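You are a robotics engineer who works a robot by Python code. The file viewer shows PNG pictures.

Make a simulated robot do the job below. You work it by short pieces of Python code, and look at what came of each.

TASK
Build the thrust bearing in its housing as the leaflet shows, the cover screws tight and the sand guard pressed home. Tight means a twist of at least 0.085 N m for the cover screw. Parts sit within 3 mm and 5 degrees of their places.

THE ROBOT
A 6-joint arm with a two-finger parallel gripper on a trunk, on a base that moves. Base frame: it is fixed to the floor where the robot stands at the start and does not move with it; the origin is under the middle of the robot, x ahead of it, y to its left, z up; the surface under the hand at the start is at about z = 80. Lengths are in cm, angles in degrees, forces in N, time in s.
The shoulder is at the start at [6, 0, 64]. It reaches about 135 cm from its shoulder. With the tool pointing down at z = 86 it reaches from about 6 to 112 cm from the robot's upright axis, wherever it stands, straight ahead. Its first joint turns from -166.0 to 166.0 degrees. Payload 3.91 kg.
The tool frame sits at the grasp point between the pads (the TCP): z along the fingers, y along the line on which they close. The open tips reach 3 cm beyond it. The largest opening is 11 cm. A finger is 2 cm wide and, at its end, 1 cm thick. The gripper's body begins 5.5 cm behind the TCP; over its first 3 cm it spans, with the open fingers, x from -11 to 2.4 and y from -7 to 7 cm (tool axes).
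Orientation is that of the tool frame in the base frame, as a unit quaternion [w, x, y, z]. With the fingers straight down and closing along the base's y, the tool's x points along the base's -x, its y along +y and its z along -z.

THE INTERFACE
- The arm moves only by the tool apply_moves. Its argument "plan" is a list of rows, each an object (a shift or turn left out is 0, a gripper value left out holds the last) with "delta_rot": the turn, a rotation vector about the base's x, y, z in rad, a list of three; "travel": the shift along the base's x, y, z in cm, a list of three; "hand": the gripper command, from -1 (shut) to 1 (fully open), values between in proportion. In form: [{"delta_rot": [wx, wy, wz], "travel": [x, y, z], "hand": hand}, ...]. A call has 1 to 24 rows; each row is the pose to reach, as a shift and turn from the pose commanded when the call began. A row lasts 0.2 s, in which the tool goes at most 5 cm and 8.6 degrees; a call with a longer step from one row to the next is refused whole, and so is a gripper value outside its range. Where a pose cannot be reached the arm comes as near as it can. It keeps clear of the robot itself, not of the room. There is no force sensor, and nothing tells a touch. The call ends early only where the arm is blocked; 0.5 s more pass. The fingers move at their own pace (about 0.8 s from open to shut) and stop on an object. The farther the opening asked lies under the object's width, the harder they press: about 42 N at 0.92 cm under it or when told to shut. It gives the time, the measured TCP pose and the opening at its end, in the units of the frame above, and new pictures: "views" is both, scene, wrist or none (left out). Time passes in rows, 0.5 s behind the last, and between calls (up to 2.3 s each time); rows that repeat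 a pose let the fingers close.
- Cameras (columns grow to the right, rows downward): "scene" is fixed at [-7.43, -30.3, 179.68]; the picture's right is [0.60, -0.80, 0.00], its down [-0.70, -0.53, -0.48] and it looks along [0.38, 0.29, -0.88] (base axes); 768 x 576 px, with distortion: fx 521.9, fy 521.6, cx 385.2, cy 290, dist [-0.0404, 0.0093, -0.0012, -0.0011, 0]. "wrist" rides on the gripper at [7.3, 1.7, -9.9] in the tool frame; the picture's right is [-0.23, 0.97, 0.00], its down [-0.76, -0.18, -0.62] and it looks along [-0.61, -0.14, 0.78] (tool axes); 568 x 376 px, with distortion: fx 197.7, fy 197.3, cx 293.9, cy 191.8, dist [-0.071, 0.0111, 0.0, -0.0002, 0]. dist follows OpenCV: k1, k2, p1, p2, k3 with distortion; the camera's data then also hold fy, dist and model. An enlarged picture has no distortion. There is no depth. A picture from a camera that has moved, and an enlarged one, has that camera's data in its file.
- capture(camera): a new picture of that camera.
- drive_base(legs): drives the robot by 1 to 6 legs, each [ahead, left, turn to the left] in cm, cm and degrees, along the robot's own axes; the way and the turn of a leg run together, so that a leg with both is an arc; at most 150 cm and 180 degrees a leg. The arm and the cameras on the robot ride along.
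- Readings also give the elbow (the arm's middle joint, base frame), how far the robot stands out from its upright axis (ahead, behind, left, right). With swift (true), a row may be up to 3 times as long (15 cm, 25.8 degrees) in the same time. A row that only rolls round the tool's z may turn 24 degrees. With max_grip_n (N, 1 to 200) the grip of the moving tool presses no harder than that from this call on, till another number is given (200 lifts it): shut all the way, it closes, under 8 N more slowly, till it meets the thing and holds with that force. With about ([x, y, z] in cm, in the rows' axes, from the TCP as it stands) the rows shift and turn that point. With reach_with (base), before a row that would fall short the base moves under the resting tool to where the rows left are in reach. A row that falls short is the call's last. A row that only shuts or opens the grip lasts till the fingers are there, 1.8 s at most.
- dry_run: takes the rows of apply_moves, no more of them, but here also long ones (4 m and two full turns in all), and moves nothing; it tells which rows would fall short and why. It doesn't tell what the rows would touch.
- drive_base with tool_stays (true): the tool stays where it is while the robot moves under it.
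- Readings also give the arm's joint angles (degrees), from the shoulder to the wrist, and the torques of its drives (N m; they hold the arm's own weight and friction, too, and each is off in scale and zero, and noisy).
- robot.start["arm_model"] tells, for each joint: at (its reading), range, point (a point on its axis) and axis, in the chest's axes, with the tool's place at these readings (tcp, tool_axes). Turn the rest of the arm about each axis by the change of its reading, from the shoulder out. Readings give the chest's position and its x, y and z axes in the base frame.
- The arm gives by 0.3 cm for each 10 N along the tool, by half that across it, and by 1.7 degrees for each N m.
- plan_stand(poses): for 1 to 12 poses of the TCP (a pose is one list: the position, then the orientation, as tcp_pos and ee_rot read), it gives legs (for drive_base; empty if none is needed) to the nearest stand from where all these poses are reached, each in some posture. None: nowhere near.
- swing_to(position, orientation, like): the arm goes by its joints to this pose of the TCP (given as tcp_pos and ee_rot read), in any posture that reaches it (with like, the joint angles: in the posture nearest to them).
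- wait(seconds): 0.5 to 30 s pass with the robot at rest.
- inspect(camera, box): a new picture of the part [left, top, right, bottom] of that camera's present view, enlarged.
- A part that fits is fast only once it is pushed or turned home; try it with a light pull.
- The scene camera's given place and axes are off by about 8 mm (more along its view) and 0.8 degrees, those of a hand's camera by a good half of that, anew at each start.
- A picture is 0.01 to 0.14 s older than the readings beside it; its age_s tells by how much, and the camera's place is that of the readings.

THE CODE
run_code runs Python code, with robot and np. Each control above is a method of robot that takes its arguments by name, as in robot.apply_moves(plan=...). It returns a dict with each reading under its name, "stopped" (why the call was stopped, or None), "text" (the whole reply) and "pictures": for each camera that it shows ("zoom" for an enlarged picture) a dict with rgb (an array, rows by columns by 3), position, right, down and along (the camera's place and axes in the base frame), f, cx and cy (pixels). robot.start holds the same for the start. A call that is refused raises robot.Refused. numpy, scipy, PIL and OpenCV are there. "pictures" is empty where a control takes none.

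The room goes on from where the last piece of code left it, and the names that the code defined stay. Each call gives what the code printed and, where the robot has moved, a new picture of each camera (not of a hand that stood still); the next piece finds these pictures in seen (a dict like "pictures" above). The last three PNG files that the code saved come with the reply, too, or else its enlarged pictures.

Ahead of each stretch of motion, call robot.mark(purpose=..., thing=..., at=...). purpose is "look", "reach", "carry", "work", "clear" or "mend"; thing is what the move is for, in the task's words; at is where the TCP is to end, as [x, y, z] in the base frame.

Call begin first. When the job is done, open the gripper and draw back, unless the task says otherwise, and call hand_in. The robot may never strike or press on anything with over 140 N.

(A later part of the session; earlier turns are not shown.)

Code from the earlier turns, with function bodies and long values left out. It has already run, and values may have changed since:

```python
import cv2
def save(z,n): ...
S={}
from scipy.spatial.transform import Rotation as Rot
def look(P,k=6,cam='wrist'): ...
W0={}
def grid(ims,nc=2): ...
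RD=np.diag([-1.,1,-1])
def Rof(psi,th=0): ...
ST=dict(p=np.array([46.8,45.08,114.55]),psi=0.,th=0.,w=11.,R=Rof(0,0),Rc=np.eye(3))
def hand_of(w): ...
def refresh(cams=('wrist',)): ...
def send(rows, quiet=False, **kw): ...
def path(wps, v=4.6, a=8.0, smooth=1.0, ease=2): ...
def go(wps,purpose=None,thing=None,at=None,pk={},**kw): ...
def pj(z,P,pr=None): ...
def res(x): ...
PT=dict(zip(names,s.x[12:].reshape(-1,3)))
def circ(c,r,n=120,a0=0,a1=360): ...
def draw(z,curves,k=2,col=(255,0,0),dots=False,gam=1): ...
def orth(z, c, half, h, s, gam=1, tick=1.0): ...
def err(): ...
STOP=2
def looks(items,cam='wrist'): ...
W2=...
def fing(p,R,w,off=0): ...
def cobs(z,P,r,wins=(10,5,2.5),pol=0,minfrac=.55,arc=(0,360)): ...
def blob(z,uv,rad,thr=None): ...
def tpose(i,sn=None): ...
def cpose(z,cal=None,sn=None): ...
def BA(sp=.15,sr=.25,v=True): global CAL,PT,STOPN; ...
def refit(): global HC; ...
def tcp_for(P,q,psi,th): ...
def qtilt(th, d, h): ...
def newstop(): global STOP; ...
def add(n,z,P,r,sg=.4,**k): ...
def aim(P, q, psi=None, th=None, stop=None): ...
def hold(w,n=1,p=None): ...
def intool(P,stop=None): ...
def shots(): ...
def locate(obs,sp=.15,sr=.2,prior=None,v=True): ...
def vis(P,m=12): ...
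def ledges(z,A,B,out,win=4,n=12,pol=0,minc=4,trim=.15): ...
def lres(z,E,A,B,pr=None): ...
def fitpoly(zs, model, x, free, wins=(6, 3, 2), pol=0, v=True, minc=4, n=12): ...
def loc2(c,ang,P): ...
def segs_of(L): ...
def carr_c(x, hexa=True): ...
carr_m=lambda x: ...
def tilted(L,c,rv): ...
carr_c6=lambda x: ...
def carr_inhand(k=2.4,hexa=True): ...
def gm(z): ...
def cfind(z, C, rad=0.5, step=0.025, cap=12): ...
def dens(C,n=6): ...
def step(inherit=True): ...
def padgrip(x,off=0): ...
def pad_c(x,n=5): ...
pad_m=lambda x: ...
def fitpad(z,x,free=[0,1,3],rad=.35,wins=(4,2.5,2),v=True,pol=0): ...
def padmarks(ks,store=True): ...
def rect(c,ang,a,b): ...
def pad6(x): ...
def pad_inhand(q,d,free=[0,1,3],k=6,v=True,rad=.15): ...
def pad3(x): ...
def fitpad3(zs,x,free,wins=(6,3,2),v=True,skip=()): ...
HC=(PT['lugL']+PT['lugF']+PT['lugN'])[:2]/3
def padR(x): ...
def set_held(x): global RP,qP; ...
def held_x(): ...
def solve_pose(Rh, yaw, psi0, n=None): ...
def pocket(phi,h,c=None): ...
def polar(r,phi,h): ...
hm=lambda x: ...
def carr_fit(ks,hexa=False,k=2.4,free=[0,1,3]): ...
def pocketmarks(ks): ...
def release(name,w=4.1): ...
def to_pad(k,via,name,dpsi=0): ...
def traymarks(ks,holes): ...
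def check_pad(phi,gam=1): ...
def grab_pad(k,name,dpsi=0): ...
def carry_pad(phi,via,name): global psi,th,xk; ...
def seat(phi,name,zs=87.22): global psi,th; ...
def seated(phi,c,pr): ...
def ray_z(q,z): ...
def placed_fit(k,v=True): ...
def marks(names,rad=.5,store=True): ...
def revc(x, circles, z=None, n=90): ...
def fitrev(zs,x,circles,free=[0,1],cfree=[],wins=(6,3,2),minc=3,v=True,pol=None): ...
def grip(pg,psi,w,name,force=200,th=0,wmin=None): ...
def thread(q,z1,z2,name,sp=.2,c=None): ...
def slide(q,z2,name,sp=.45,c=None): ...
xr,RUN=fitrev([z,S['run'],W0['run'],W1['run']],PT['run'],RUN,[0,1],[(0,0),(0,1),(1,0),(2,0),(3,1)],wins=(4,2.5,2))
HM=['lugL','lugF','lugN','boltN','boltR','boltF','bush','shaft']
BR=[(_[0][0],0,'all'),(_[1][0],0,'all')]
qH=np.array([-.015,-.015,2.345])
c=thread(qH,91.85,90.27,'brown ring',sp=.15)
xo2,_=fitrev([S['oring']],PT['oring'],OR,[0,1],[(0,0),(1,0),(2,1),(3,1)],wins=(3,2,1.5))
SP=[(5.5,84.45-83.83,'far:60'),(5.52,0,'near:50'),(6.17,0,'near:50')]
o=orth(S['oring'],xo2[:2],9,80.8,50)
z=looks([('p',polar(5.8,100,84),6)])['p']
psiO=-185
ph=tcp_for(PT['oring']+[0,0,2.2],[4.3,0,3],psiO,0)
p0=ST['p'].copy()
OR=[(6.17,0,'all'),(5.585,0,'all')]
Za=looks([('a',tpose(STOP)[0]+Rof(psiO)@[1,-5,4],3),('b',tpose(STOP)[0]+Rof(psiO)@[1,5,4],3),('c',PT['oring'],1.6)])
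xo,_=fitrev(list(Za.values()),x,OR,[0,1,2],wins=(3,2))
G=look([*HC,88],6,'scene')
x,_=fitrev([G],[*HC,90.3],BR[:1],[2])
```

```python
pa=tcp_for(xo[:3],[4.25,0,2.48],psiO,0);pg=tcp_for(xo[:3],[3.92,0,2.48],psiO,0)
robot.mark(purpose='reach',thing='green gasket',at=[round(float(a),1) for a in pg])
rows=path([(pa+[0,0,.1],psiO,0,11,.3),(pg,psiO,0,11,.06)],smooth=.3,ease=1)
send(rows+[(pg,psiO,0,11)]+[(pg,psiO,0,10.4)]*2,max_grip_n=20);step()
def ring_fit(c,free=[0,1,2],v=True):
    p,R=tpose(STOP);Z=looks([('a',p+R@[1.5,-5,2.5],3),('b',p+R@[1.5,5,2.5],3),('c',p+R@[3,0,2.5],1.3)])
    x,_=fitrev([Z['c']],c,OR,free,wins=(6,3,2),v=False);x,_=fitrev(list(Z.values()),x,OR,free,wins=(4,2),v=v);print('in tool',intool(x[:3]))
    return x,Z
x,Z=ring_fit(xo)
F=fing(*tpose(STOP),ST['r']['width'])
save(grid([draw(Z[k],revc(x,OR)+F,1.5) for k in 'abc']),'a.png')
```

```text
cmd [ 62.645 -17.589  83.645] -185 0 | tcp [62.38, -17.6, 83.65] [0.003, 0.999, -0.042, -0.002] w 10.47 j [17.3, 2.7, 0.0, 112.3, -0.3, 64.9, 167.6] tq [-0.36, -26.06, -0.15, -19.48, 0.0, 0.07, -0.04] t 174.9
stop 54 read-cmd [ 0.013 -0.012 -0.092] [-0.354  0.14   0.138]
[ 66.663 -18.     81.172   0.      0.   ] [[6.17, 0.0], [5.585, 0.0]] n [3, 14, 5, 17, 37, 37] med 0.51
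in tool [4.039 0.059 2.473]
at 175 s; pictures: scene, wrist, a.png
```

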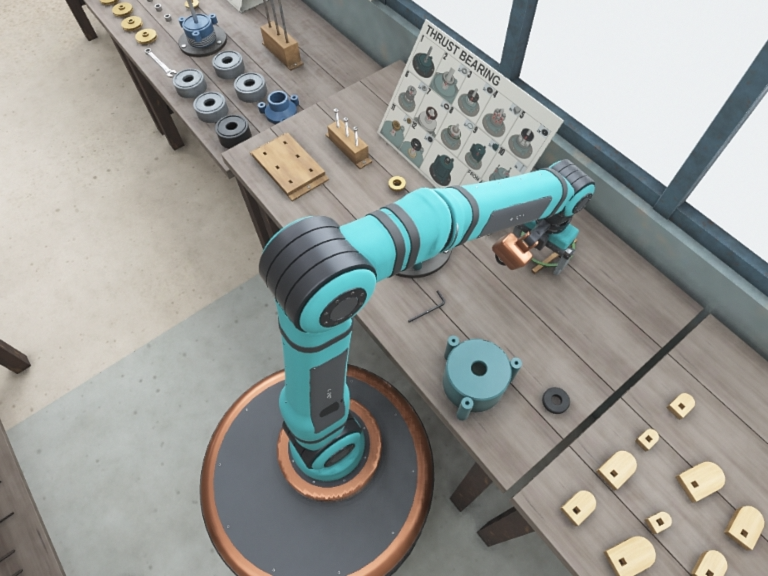

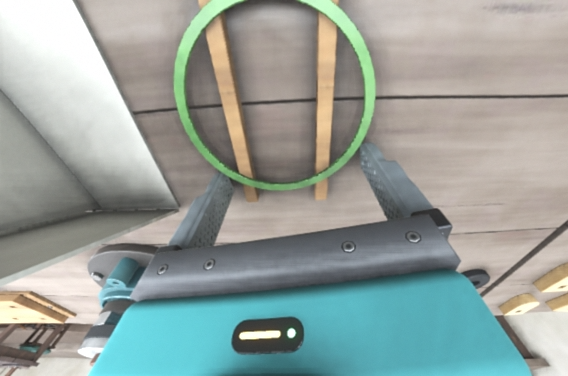

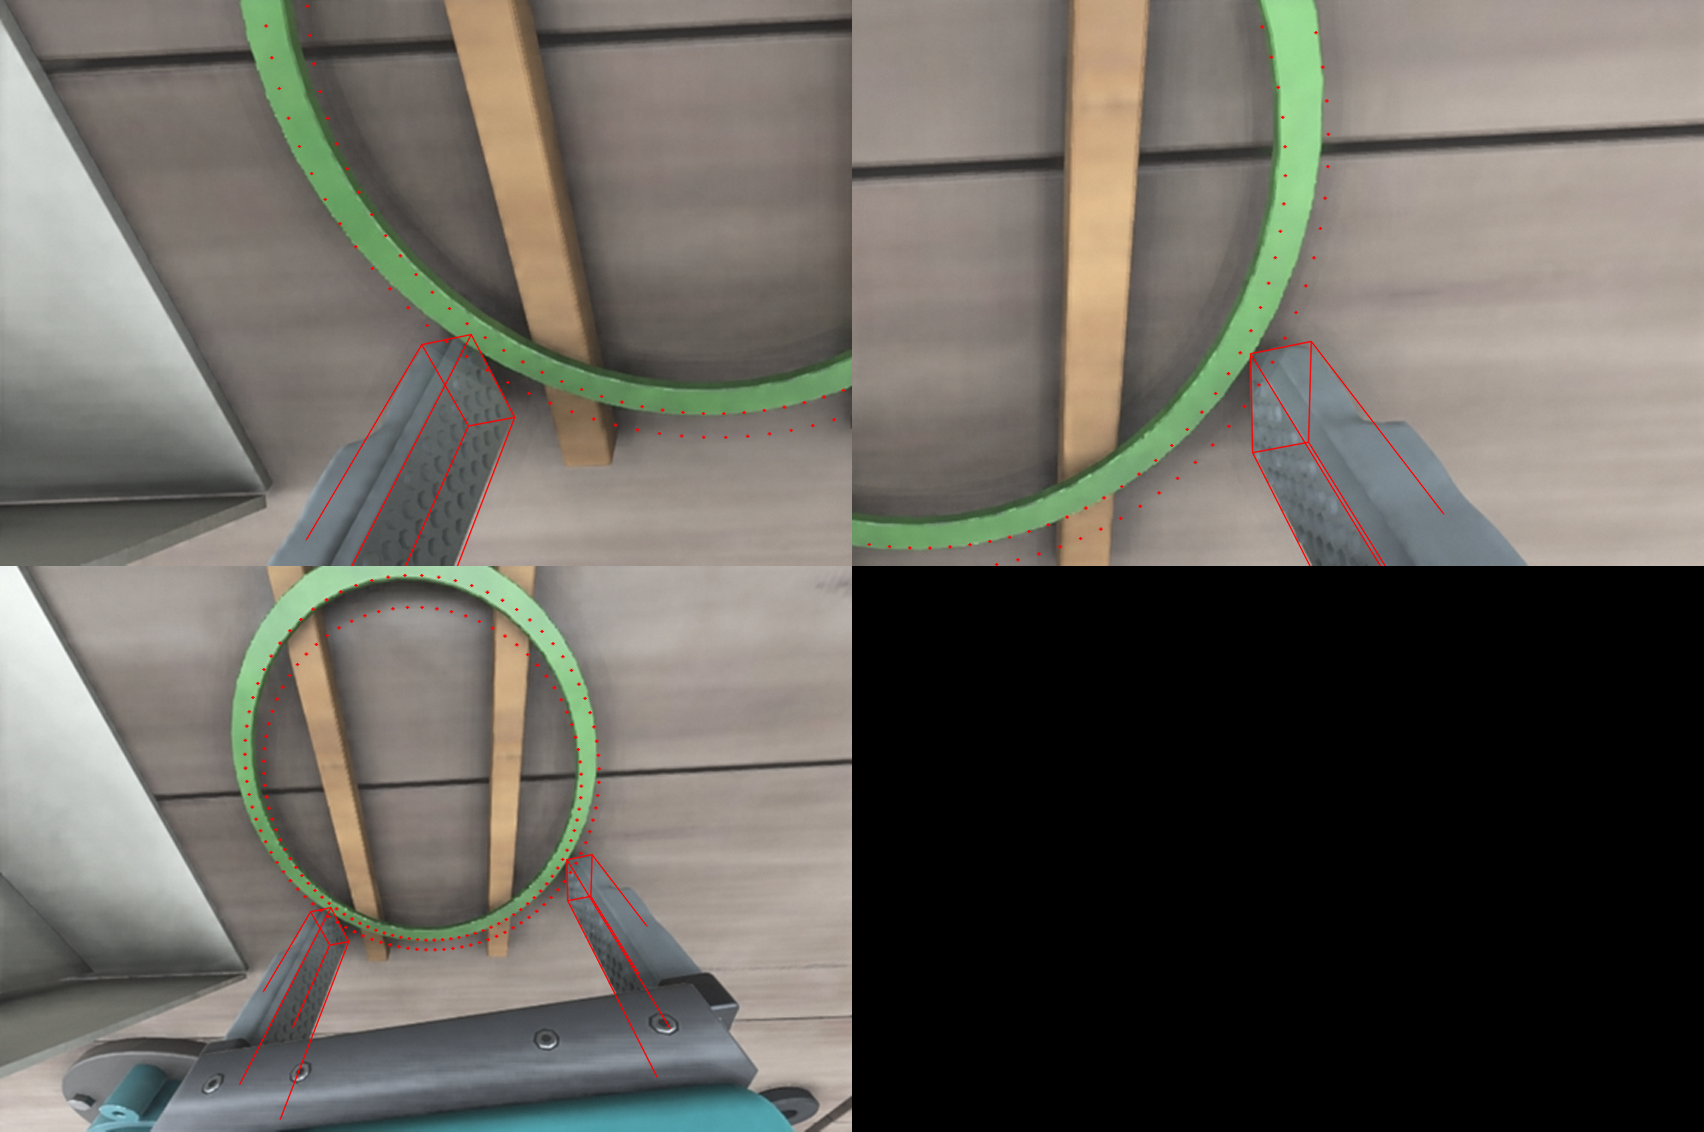

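```python
p,R=tpose(STOP);c=p+R@[4.65,0,2.48]
x,Z=ring_fit(c);xo=x
F=fing(p,R,ST['r']['width'])
Zf=looks([('l',p+R@[1,-5.5,2],6),('r',p+R@[1,5.5,2],6)])
save(grid([draw(Zf[k],revc(x,OR)+F,1.5) for k in 'lr']),'a.png')
# finger side profile: back-project the right finger onto its front face (tool x=+1)
def toolplane(z,xp,y0,y1,z0,z1,s=90,stop=None):
    p,R=tpose(z['stop']);Y,Zz=np.meshgrid(np.arange(y0,y1,1/s),np.arange(z0,z1,1/s))
    uv=pj(z,p+np.stack([np.full_like(Y,xp),Y,Zz],-1)@R.T).astype('f4');return cv2.remap(z['rgb'],uv[...,0],uv[...,1],cv2.INTER_CUBIC)
zf=looks([('r',p+R@[1,6,-1.5],2.6)])['r'];w=ST['r']['width']
o=toolplane(zf,1,w/2-1,w/2+3,-6,3.5)
for k in range(-6,4): cv2.line(o,(0,(k+6)*90),(360,(k+6)*90),(255,0,0),1);cv2.putText(o,str(k),(2,(k+6)*90+14),0,.5,(255,0,0))
for k in np.arange(0,3,.5): cv2.line(o,(int((k+1)*90),0),(int((k+1)*90),855),(255,255,0),1)
save(o,'b.png')
```

```text
[ 67.254 -17.957  81.147   0.      0.   ] [[6.17, 0.0], [5.585, 0.0]] n [32, 32, 31, 33, 78, 90] med 0.25
in tool [ 4.623 -0.036  2.498]
at 175 s; pictures: a.png, b.png
```

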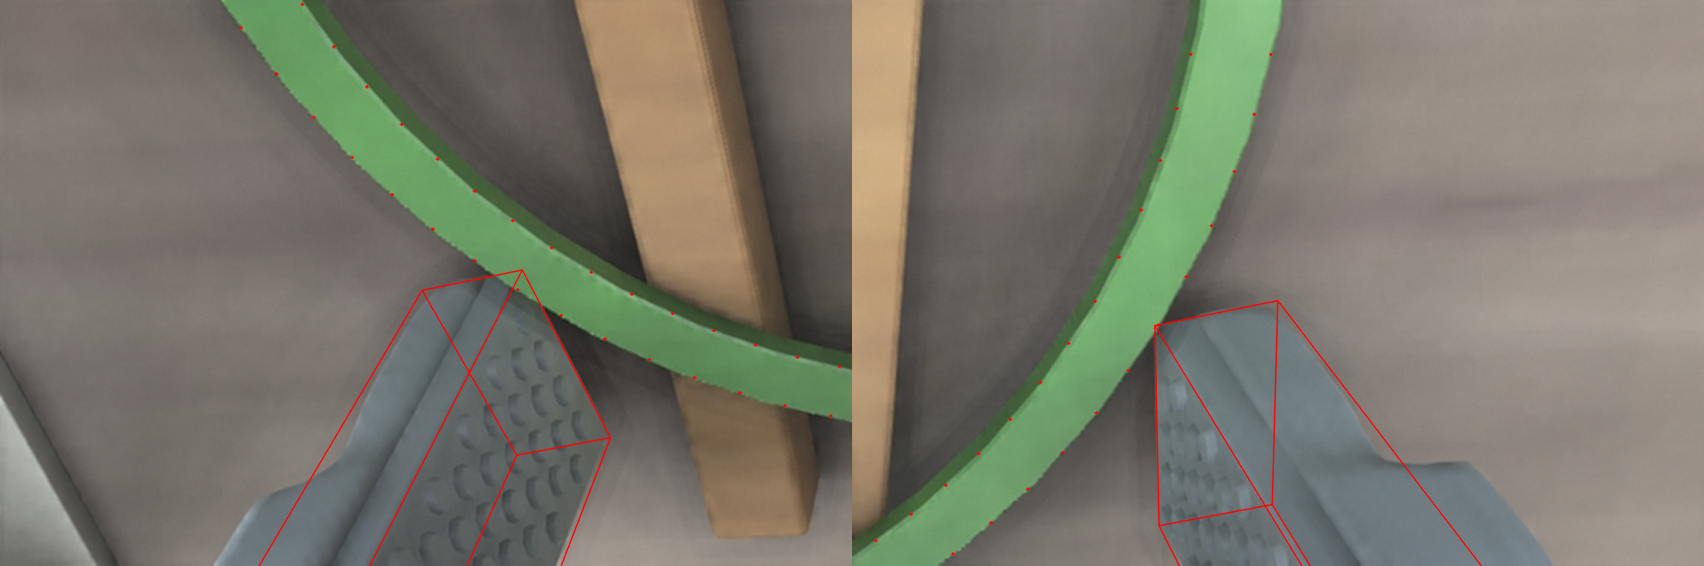

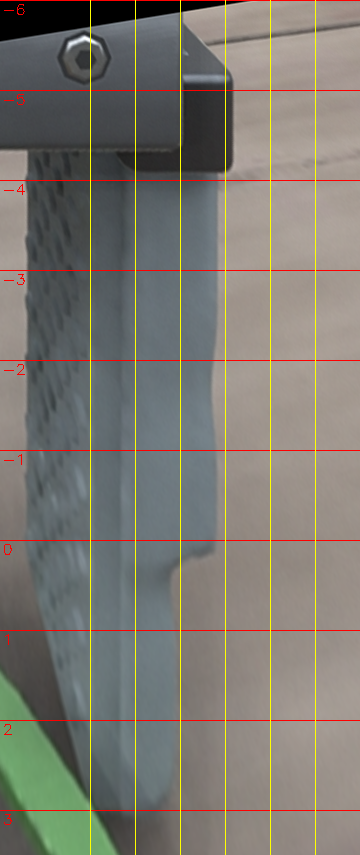

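```python
def Rof(psi,th=0):
    th=complex(th)   # real: pitch, imaginary: lean about the tool's x
    return Rot.from_euler('ZYX',[psi,th.real,th.imag],degrees=True).as_matrix()@RD
def path(wps,v=4.6,a=8.0,smooth=1.0,ease=2):
    f=lambda p,psi,th,w:np.r_[p,psi,complex(th).real,complex(th).imag,w].astype(float)
    K=[f(ST['p'],ST['psi'],ST['th'],ST['w'])];T=[0.]
    for wp in wps:
        k=f(*wp[:4]);sf=wp[4] if len(wp)>4 else 1;d=k-K[-1]
        T.append(T[-1]+max(np.linalg.norm(d[:3])/(v*sf),np.linalg.norm(d[3:6])/a,1e-3));K.append(k)
    K=np.array(K);T=np.array(T)
    n=int(np.ceil(T[-1]+ease));dt=0.02;tt=np.arange(0,n+dt/2,dt)
    sp=np.minimum(1,np.minimum(tt,n-tt)/max(ease,1e-6)+1e-6);s=np.r_[0,np.cumsum((sp[1:]+sp[:-1])/2*dt)];s*=T[-1]/s[-1]
    g=lambda k:(k[:3],k[3],k[4]+1j*k[5] if abs(k[5])>1e-9 else k[4],k[6]);rows=[]
    for i in range(1,n+1):
        si=s[int(round(i/dt))];h=min(smooth,si,T[-1]-si);ss=si+np.linspace(-h,h,9)
        rows.append(g(np.array([np.interp(ss,T,K[:,j]).mean() for j in range(7)])))
    rows[-1]=g(K[-1]);return rows
def send(rows,quiet=False,**kw):
    for i in range(0,len(rows),24):
        plan=[]
        for p,psi,th,w in rows[i:i+24]:
            R=Rof(psi,th)
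            plan.append(dict(travel=[float(a) for a in np.asarray(p)-ST['p']],delta_rot=[float(a) for a in Rot.from_matrix(R@ST['R'].T).as_rotvec()],hand=hand_of(w)))
        r=robot.apply_moves(plan=plan,**kw)
        ST.update(p=np.array(p,float),psi=psi,th=th,w=w,R=R); ST['r']=r
        if r['stopped']: print('STOPPED',r['text']); break
    refresh()
    if not quiet: print('cmd',ST['p'],round(ST['psi'],2),np.round(ST['th'],2),'| tcp',r['tcp_pos'],'w',r['width'],'j',r['joint angles'],'tq',r['joint torques'],'t',r['time_s'])
    return r
uO=np.array([np.cos(np.radians(165)),np.sin(np.radians(165)),0])
band=xo[:3]+5.83*uO-[0,0,.125]
ph=tcp_for(band+[0,0,2.0],[0,0,2.75],-105,15j);p0=ST['p'].copy();print(ph)
go([(p0+[-.5,0,2.3],-185,0,10.9,.5),(ph+[0,0,1.6],-112,13j,2.6),(ph,-105,15j,2.2,.4)],'mend','green gasket',at=ph-[0,0,2],pk=dict(smooth=.6));step(False)
def ring_fit(c,free=[0,1,2],v=True):
    x=np.r_[c,0,0][:5];Z=looks([('c',x[:3],1.25)]);d,sc=cfind(Z['c'],revc(x,OR),.4,.04);x[:3]+=d
    x,_=fitrev([Z['c']],x,OR,free,wins=(6,3,2),v=False)
    p,R=tpose(STOP);Z.update(looks([('a',p+R@[0,0,2.7],4)]))
    x,_=fitrev(list(Z.values()),x,OR,free,wins=(3,2),v=v);print('in tool',intool(x[:3]))
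    return x,Z
x,Z=ring_fit(xo[:3]);xo=x;F=fing(*tpose(STOP),ST['r']['width'])
save(grid([draw(Z[k],revc(x,OR)+F,1.5) for k in 'ca']),'a.png')
```

```text
[ 60.935 -16.264  85.678]
cmd [ 60.935 -16.264  85.678] -105.0 15j | tcp [60.75, -16.41, 85.59] w 4.54 j [16.8, -4.7, 0.0, 118.9, 0.4, 50.6, 87.9] tq [-0.57, -18.71, 0.07, -19.94, -0.35, -0.38, 0.03] t 178.6
stop 55 read-cmd [-0.04  -0.022 -0.05 ] [-0.003 -0.11   0.107]
[ 67.275 -17.991  81.132   0.      0.   ] [[6.17, 0.0], [5.585, 0.0]] n [84, 84, 27, 28] med 0.18
in tool [-0.027  5.171  6.092]
at 180 s; pictures: scene, wrist, a.png
```

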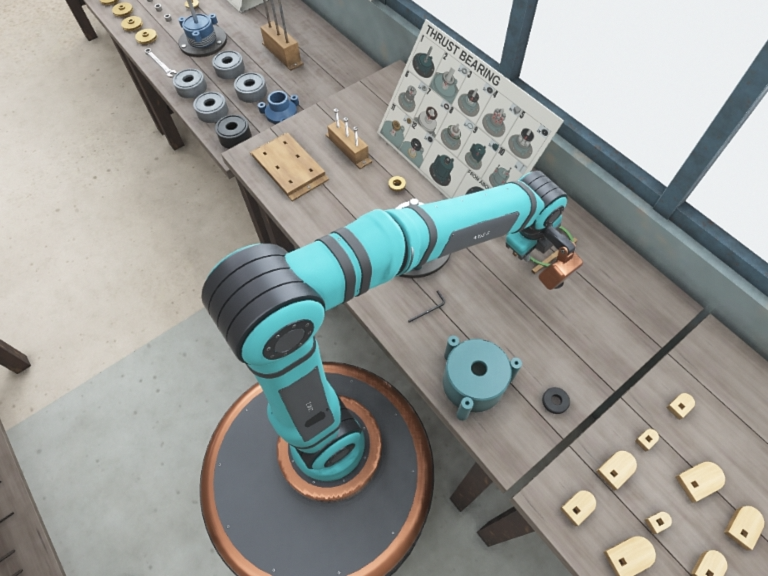

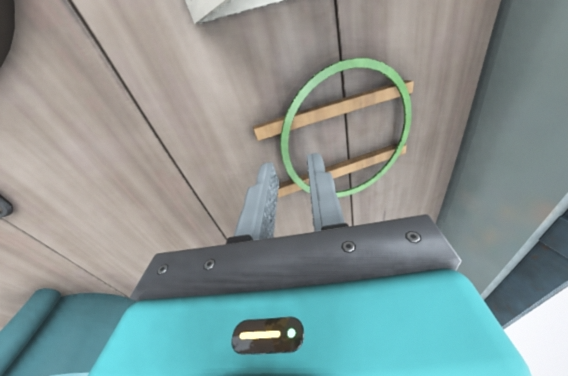

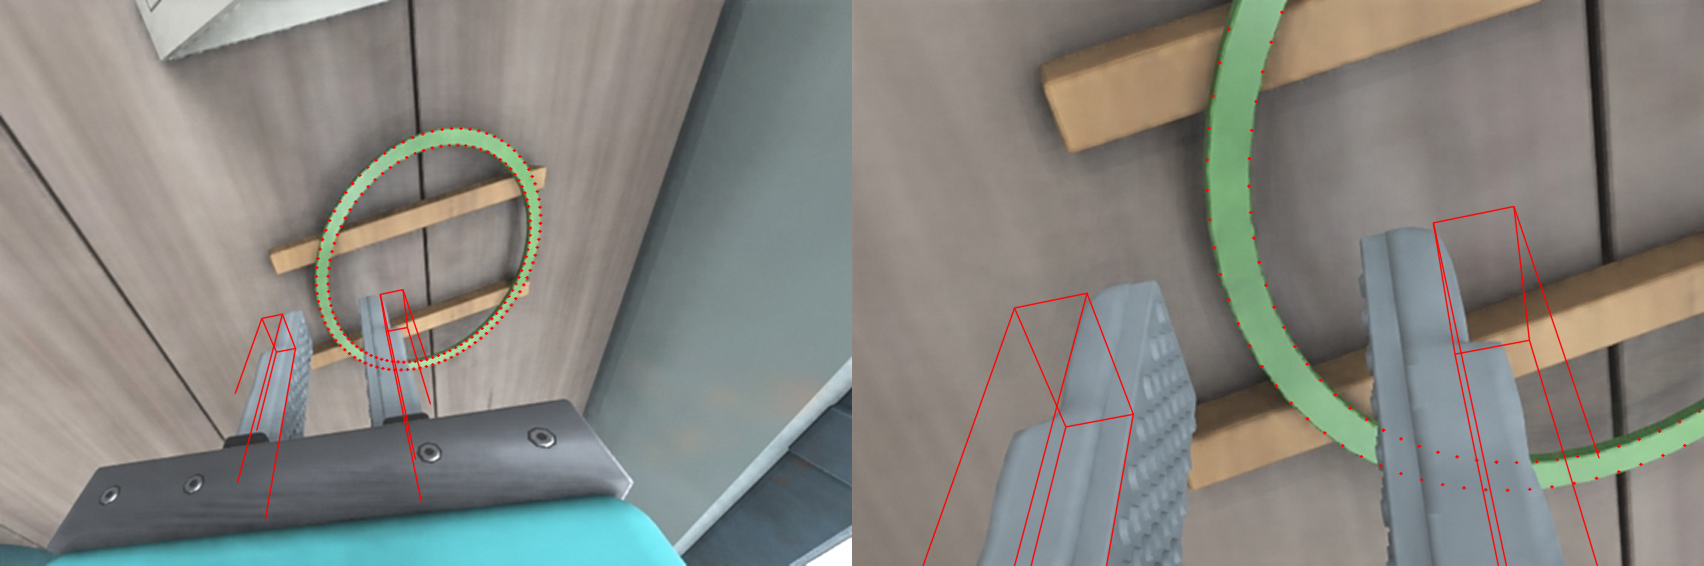

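```python
band=xo[:3]+5.83*uO-[0,0,.125]
pg=tcp_for(band,[0,0,2.70],-105,15j)
robot.mark(purpose='mend',thing='green gasket',at=[round(float(a),1) for a in pg])
rows=path([(pg,-105,15j,1.7,.2)],ease=1.2)
r=send(rows+[(pg,-105,15j,1.7)]+[(pg,-105,15j,0)],max_grip_n=20);step()
x,Z=ring_fit(xo[:3],[0,1,2,3,4]);F=fing(*tpose(STOP),ST['r']['width'])
z=looks([('a',band,6)])['a']
save(grid([draw(Z['c'],revc(x,OR)+F,1.5),draw(z,revc(x,OR)+F,1.5)]),'a.png')
```

```text
cmd [ 60.969 -16.301  83.615] -105 15j | tcp [60.71, -16.45, 83.57] w 0.54 j [16.9, -3.9, 0.0, 120.4, 0.5, 48.2, 87.7] tq [-0.45, -19.53, 0.35, -20.02, -0.29, -0.42, -0.1] t 182.3
stop 56 read-cmd [-0.155 -0.133 -0.091] [-0.06  -0.25  -0.013]
[ 67.242 -18.042  81.183   0.072  -0.226] [[6.17, 0.0], [5.585, 0.0]] n [81, 81, 10, 23] med 0.16
in tool [-0.058  5.659  4.034]
at 182 s; pictures: scene, wrist, a.png
```

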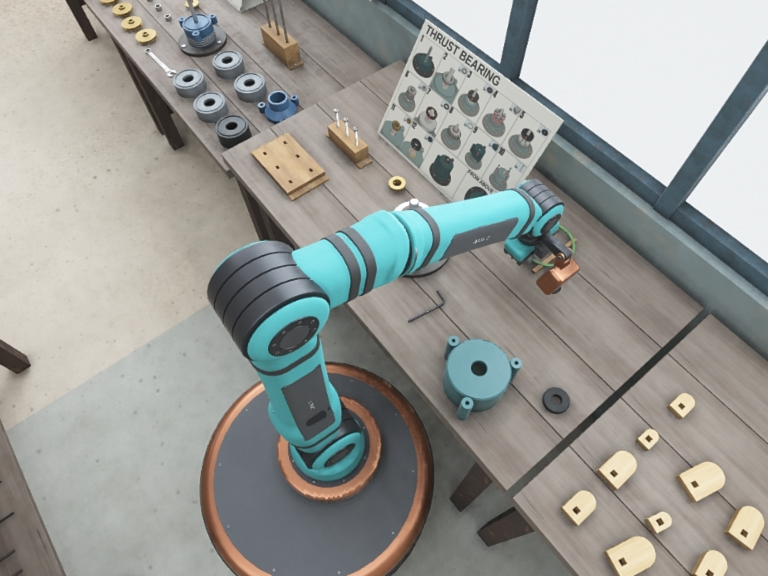

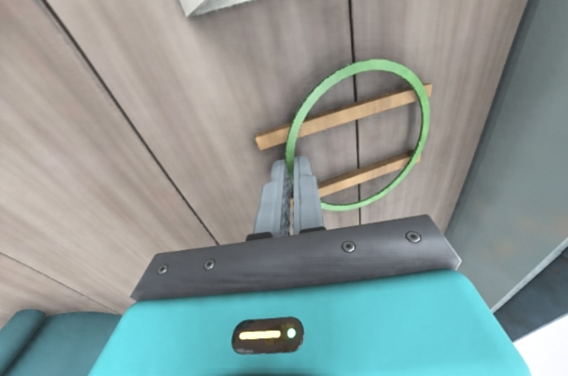

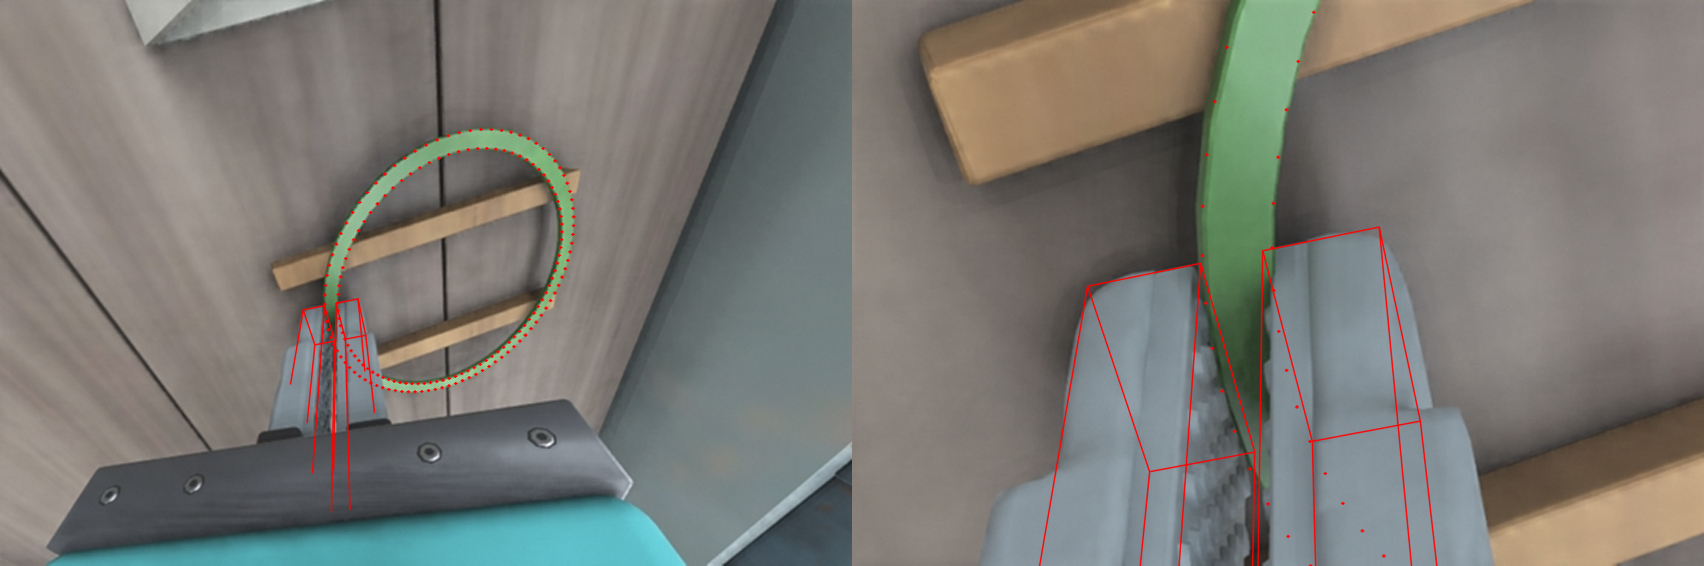

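```python
qO=intool(x[:3])
go([(ST['p']+[0,0,2],-105,15j,0,.3)],'carry','green gasket',at=[43,9,87.3],pk=dict(ease=1.5));step()
p,R=tpose(STOP)
def ring_hang(q,tilt=(0,0)):
    p,R=tpose(STOP);z=looks([('c',p+R@q,1.25)])['c'];best=None
    piv=p+R@[0,0,2.6];ax=R[:,0];c0=p+R@q
    for a in np.arange(-25,20,1.):
        Q=Rot.from_rotvec(ax*np.radians(a));n=Q.apply(Rot.from_rotvec(np.radians([*tilt,0])).apply([0,0,1]))
        x=np.r_[piv+Q.apply(c0-piv),np.degrees([-np.arcsin(n[1]),np.arcsin(n[0])])];d,sc=cfind(z,revc(x,OR),.08,.04,cap=25)
        if best is None or sc>best[0]: best=(sc,a,x+np.r_[d,0,0])
    print('best swing',best[1],round(best[0],1));return ring_fit(best[2],[0,1,2,3,4])
x,Z=ring_hang(qO);F=fing(*tpose(STOP),ST['r']['width'])
z=looks([('a',p+R@[0,0,2.7],6)])['a']
save(grid([draw(Z['c'],revc(x,OR)+F,1.5),draw(z,revc(x,OR)+F,1.5)]),'a.png')
```

```text
cmd [ 60.969 -16.301  85.615] -105.0 15j | tcp [60.83, -16.47, 85.59] w 0.54 j [17.0, -4.6, 0.0, 118.9, 0.5, 50.4, 87.7] tq [-0.17, -20.02, -0.1, -20.05, -0.26, -0.35, -0.14] t 183.3
stop 57 read-cmd [-0.17  -0.113 -0.076] [ 0.055 -0.221 -0.013]
best swing 0.0 14.6
[ 67.239 -18.039  83.193   0.07   -0.227] [[6.17, 0.0], [5.585, 0.0]] n [82, 79, 11, 23] med 0.15
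in tool [-0.056  5.657  4.023]
at 183 s; pictures: scene, wrist, a.png
```

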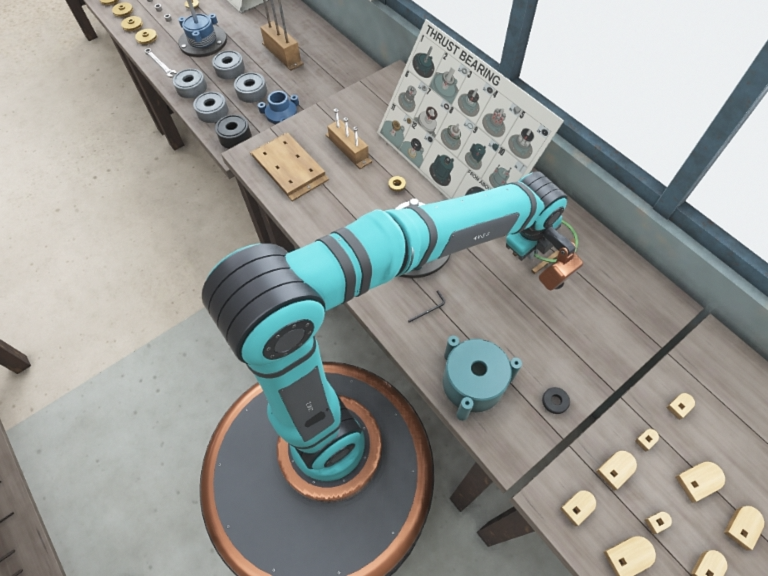

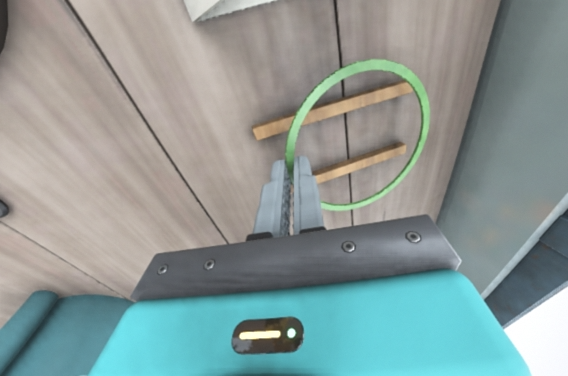

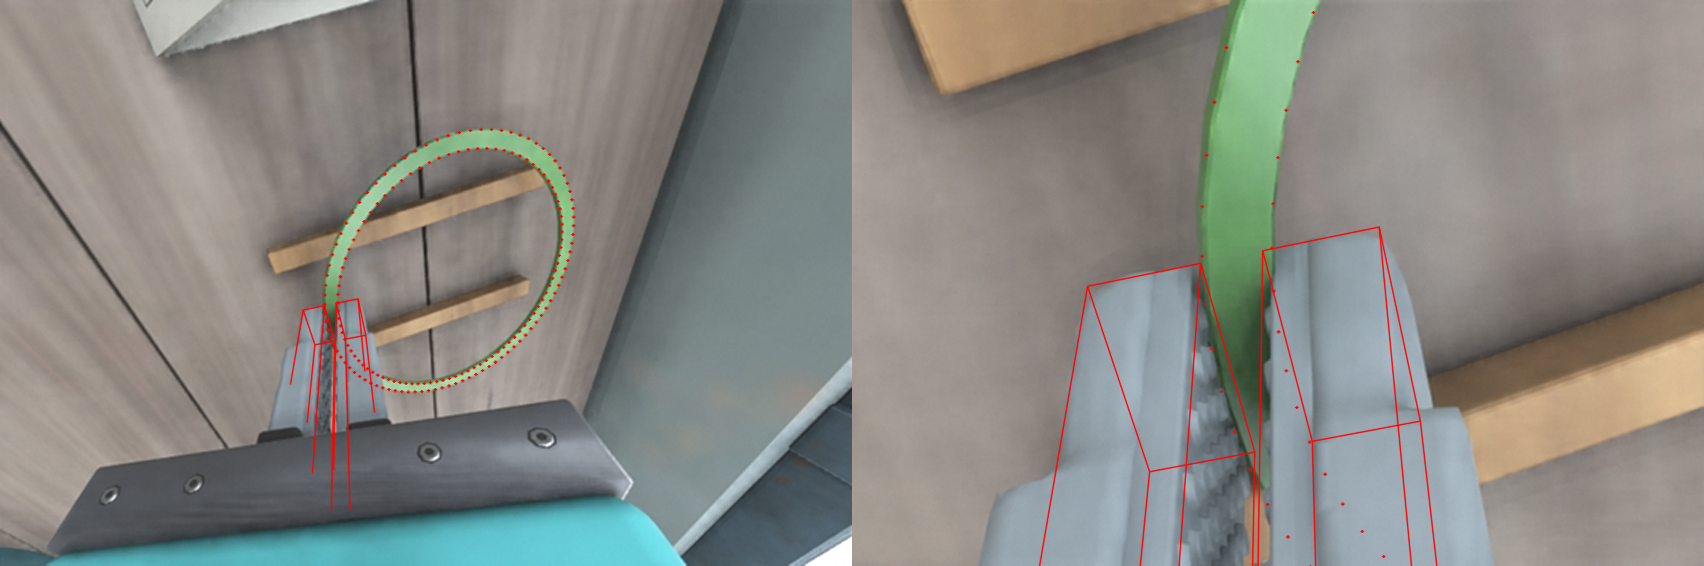

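```python
qO=intool(x[:3])
def dry(p,psi,th):
    R=Rof(psi,th);r=robot.dry_run(plan=[dict(travel=[float(a) for a in np.asarray(p)-ST['p']],delta_rot=[float(a) for a in Rot.from_matrix(R@ST['R'].T).as_rotvec()])]);print(r['text'])
cO=np.r_[HC,0]+.55*uO
pf=tcp_for(cO+[0,0,84.8],qO,-105,15j);dry(pf,-105,15j)
P=lambda c:tcp_for(c,qO,-105,15j)
go([(P([64,-18,88]),-105,15j,0,.7),(P([57,-13,95.5]),-105,15j,0),(P([51,-1,97]),-105,15j,0),(P(cO+[0,0,96.8]),-105,15j,0,.8),(P(cO+[0,0,91.6]),-105,15j,0,.6),(P(cO+[0,0,90.3]),-105,15j,0,.3)],'carry','green gasket',at=pf,pk=dict(smooth=.6));step(False)
obs,V=marks(HM[:-1]);locate(obs)
p,R=tpose(STOP);x,Z=ring_fit(p+R@qO,[0,1,2,3,4]);print('off',x[:2]-cO[:2])
z=looks([('a',[*HC,90],2)])['a']
xb,_=fitrev([z],[*HC,90.3],BR[:1],[0,1,2]);xr,_=fitrev([z],[*HC,90.76],RUN[:1],[0,1,2])
G=look([*HC,88],6,'scene')
save(draw(z,revc(x,OR)+fing(p,R,.54)+revc(xb,BR[:1])),'a.png');save(draw(G,revc(x,OR),1),'b.png')
```

```text
every row is in reach
cmd [42.674  9.152 92.722] -105.0 15j | tcp [42.55, 9.11, 92.87] w 0.54 j [-18.6, -25.7, 0.0, 127.9, -9.3, 65.4, 126.6] tq [-0.25, 0.91, 0.26, -20.5, -0.27, -0.28, -0.11] t 187.7
stop 58 read-cmd [-0.106 -0.116  0.066] [-0.178 -0.245 -0.054]
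marks [('lugL', [0.03, -0.02]), ('boltN', [0.03, 0.0]), ('boltF', [-0.05, -0.02])]
located [-0.066  0.03   0.129  0.005 -0.178  0.119] res px [0.1 0.1 0.1]
[48.907  7.46  90.445  0.039 -0.341] [[6.17, 0.0], [5.585, 0.0]] n [75, 77, 14, 24] med 0.17
in tool [-0.049  5.673  4.03 ]
off [-0.036  0.046]
[49.527  7.17  90.255  0.     0.   ] [[2.8790982831456193, 0.0]] n [75] med 0.28
[49.439  7.257 90.828  0.     0.   ] [[4.563793347771083, -1.3808619286601853]] n [81] med 0.23
at 188 s; pictures: scene, wrist, a.png, b.png
```

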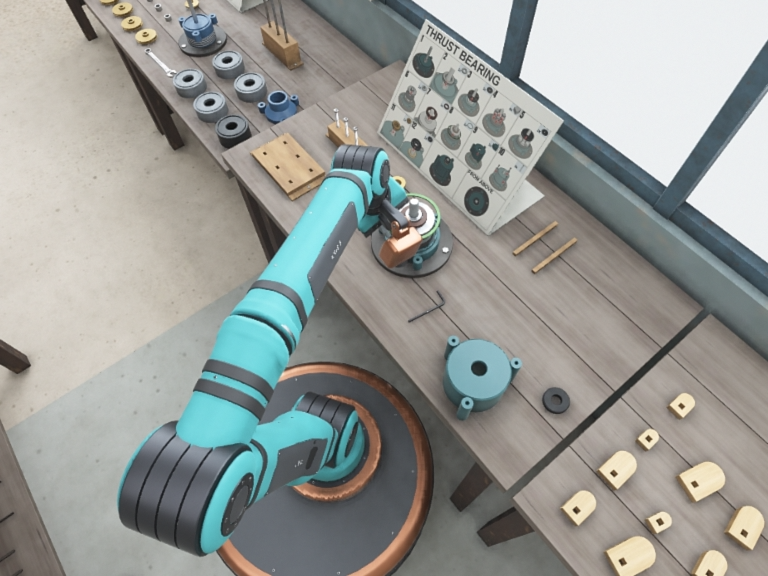

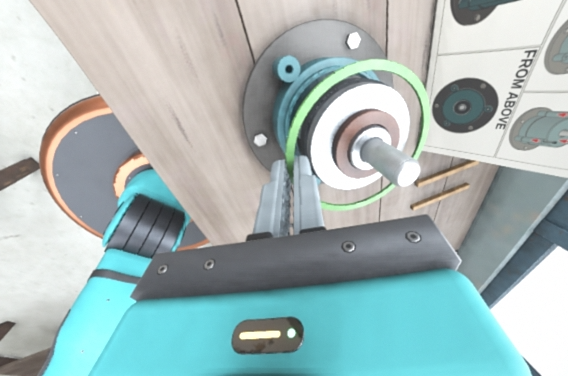

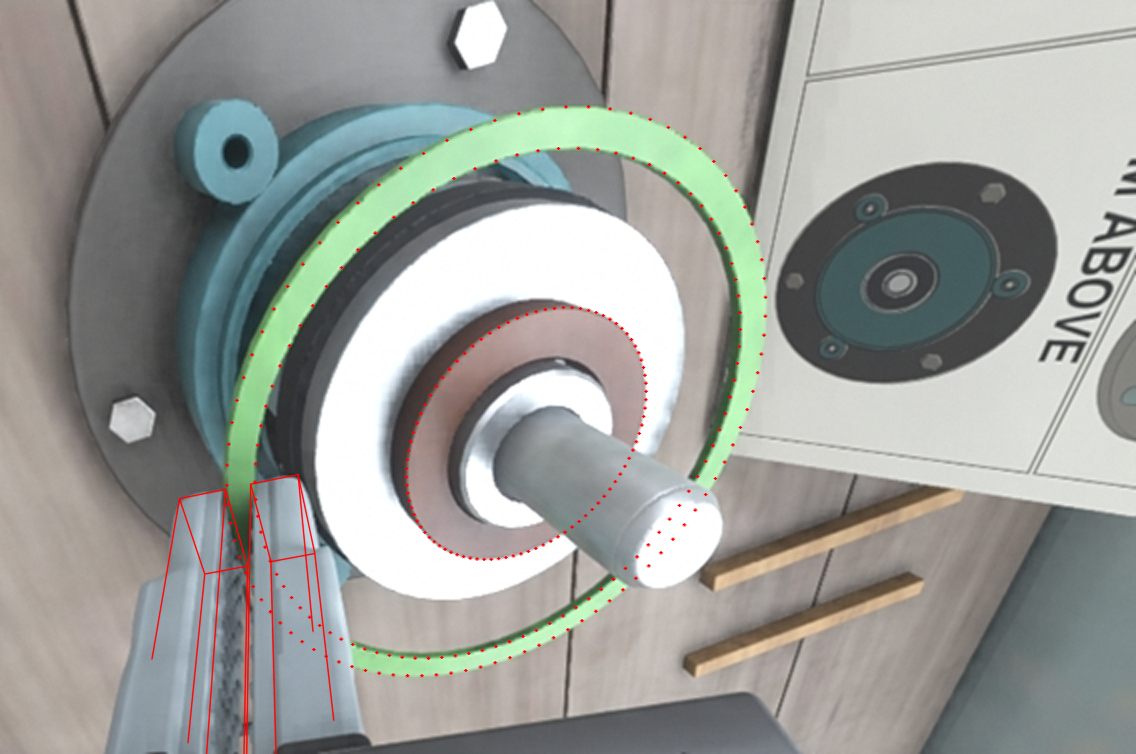

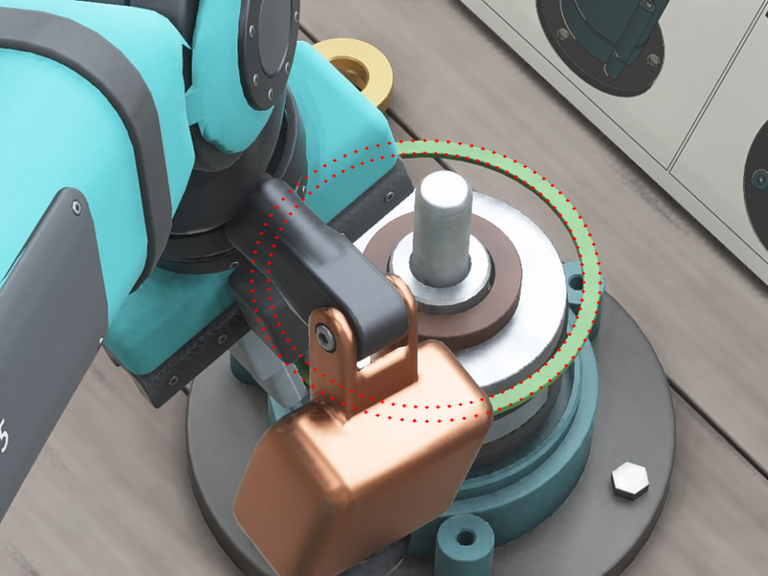

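```python
qO=intool(x[:3]);H3=np.r_[HC,0]
A=lambda d,h:aim(H3+d*uO+[0,0,h],qO)
go([(A(.53,89.5),-105,15j,0,.3),(A(.5,85.8),-105,15j,0,.35),(A(.24,85.0),-105,15j,0,.1),(A(.2,84.78),-105,15j,0,.06)],'carry','green gasket',pk=dict(smooth=.3,ease=1));pr=step()
obs,V=marks(HM[:-1],rad=.4);locate(obs,prior=pr)
p,R=tpose(STOP);c=p+R@qO;print('ring',c,'d',(c-H3)@uO,'side',np.cross(uO,c-H3)[2])
z=looks([('a',polar(4,120,84.6),2.2)])['a'];G=look([*HC,85],6,'scene')
x=np.r_[c,0,-.3]
save(draw(z,revc(x,OR)+fing(p,R,.54)),'a.png');save(draw(G,revc(x,OR),2)[400:1100,300:1300],'b.png')
```

```text
cmd [43.048  9.016 87.057] -105.0 15j | tcp [42.8, 8.9, 87.54] w 0.54 j [-18.2, -24.4, 0.0, 132.7, -9.8, 59.1, 127.3] tq [-0.4, 4.39, 0.04, -16.03, -0.55, -0.74, -0.11] t 189.3
stop 59 read-cmd [-0.233  0.007  0.458] [-0.09  -0.391 -0.122]
marks [('lugL', [0.03, 0.08]), ('boltN', [0.18, 0.18]), ('boltF', [-0.15, 0.13])]
located [-0.194  0.044  0.528 -0.197 -0.221  0.049] res px [0.2 0.1 0.2]
ring [49.154  7.321 85.19 ] d 0.3230958541290137 side 0.03546021054175198
at 189 s; pictures: scene, wrist, a.png, b.png
```

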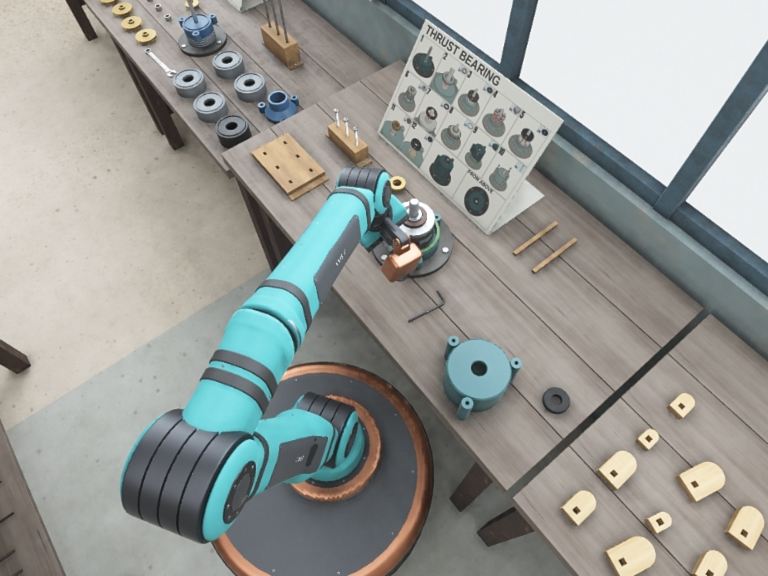

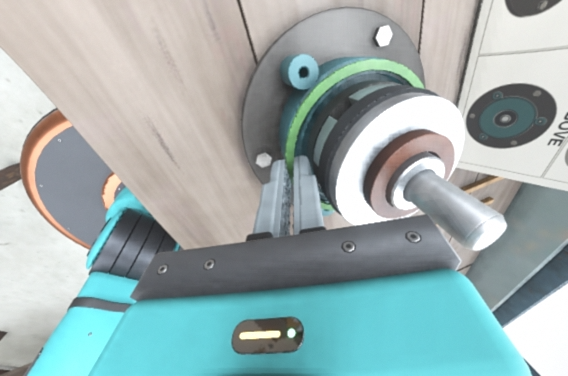

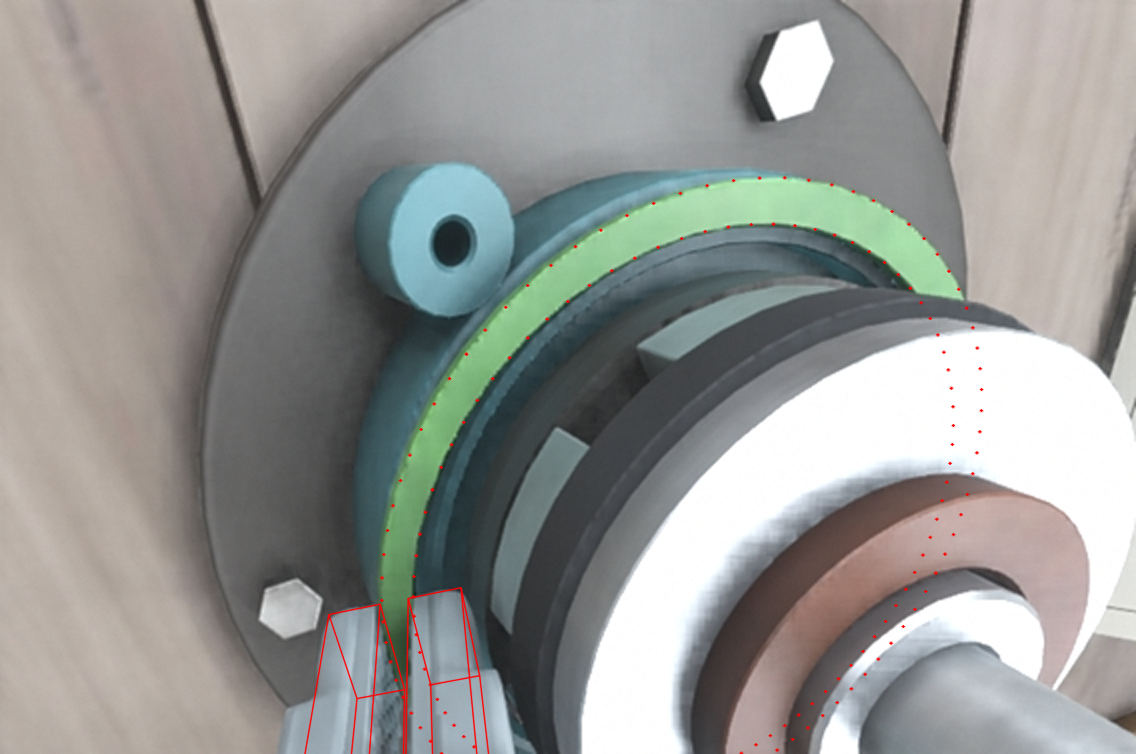

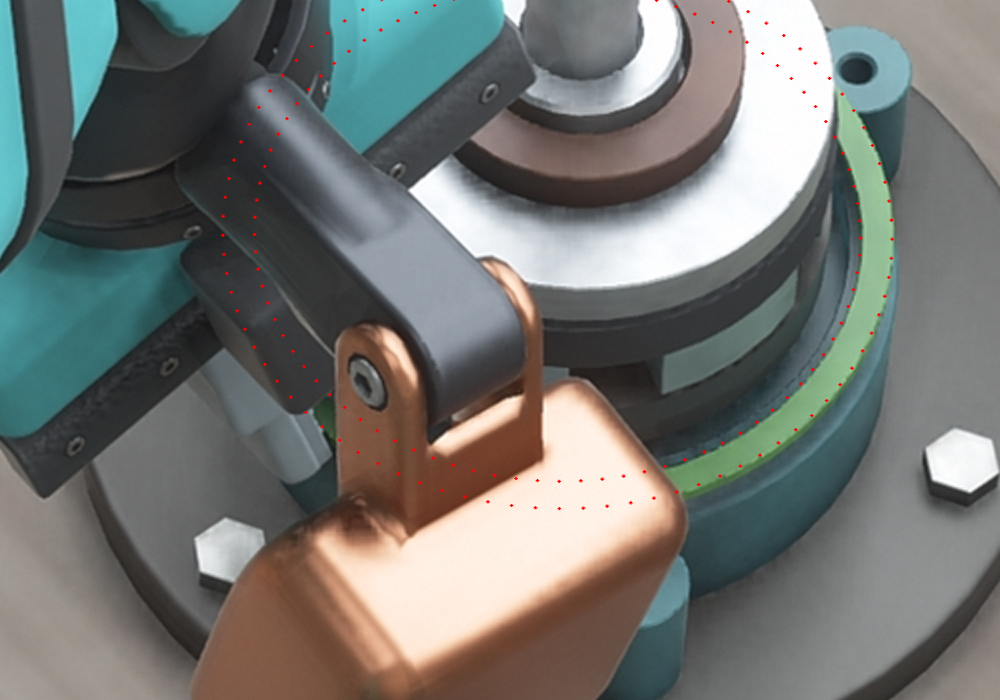

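```python
p1=ST['p']+.33*uO+[0,0,.25]
robot.mark(purpose='clear',thing='green gasket',at=[round(float(a),1) for a in p1])
send([(p1,-105,15j,.54*0),(p1,-105,15j,1.05),(p1,-105,15j,1.05)][1:]);pr=step(False)
obs,V=marks(HM[:-1],rad=.4);locate(obs)
p,R=tpose(STOP)
z=looks([('a',polar(4,120,84.6),2.2)])['a'];G=look([*HC,85],6,'scene')
x=np.r_[HC,84.08,0,0]
save(draw(z,revc(x,OR)+fing(p,R,ST['r']['width'])),'a.png');save(draw(G,revc(x,OR),2)[400:1100,300:1300],'b.png')
```

```text
cmd [42.729  9.101 87.307] -105 15j | tcp [42.5, 9.0, 87.32] w 1.0 j [-18.4, -24.6, 0.0, 133.0, -9.8, 59.3, 127.5] tq [-0.2, 2.01, 0.33, -19.99, -0.56, -0.58, -0.12] t 190.0
stop 60 read-cmd [-0.152  0.046  0.078] [-0.064 -0.215 -0.093]
marks [('boltN', [0.15, 0.08]), ('boltF', [-0.02, 0.03])]
 hole lugL [0.1 0. ]
 hole lugN [0.125 0.15 ]
located [-0.152  0.03   0.18  -0.071 -0.191  0.073] res px [1.  0.4 1.4 1. ]
at 190 s; pictures: scene, wrist, a.png, b.png
```

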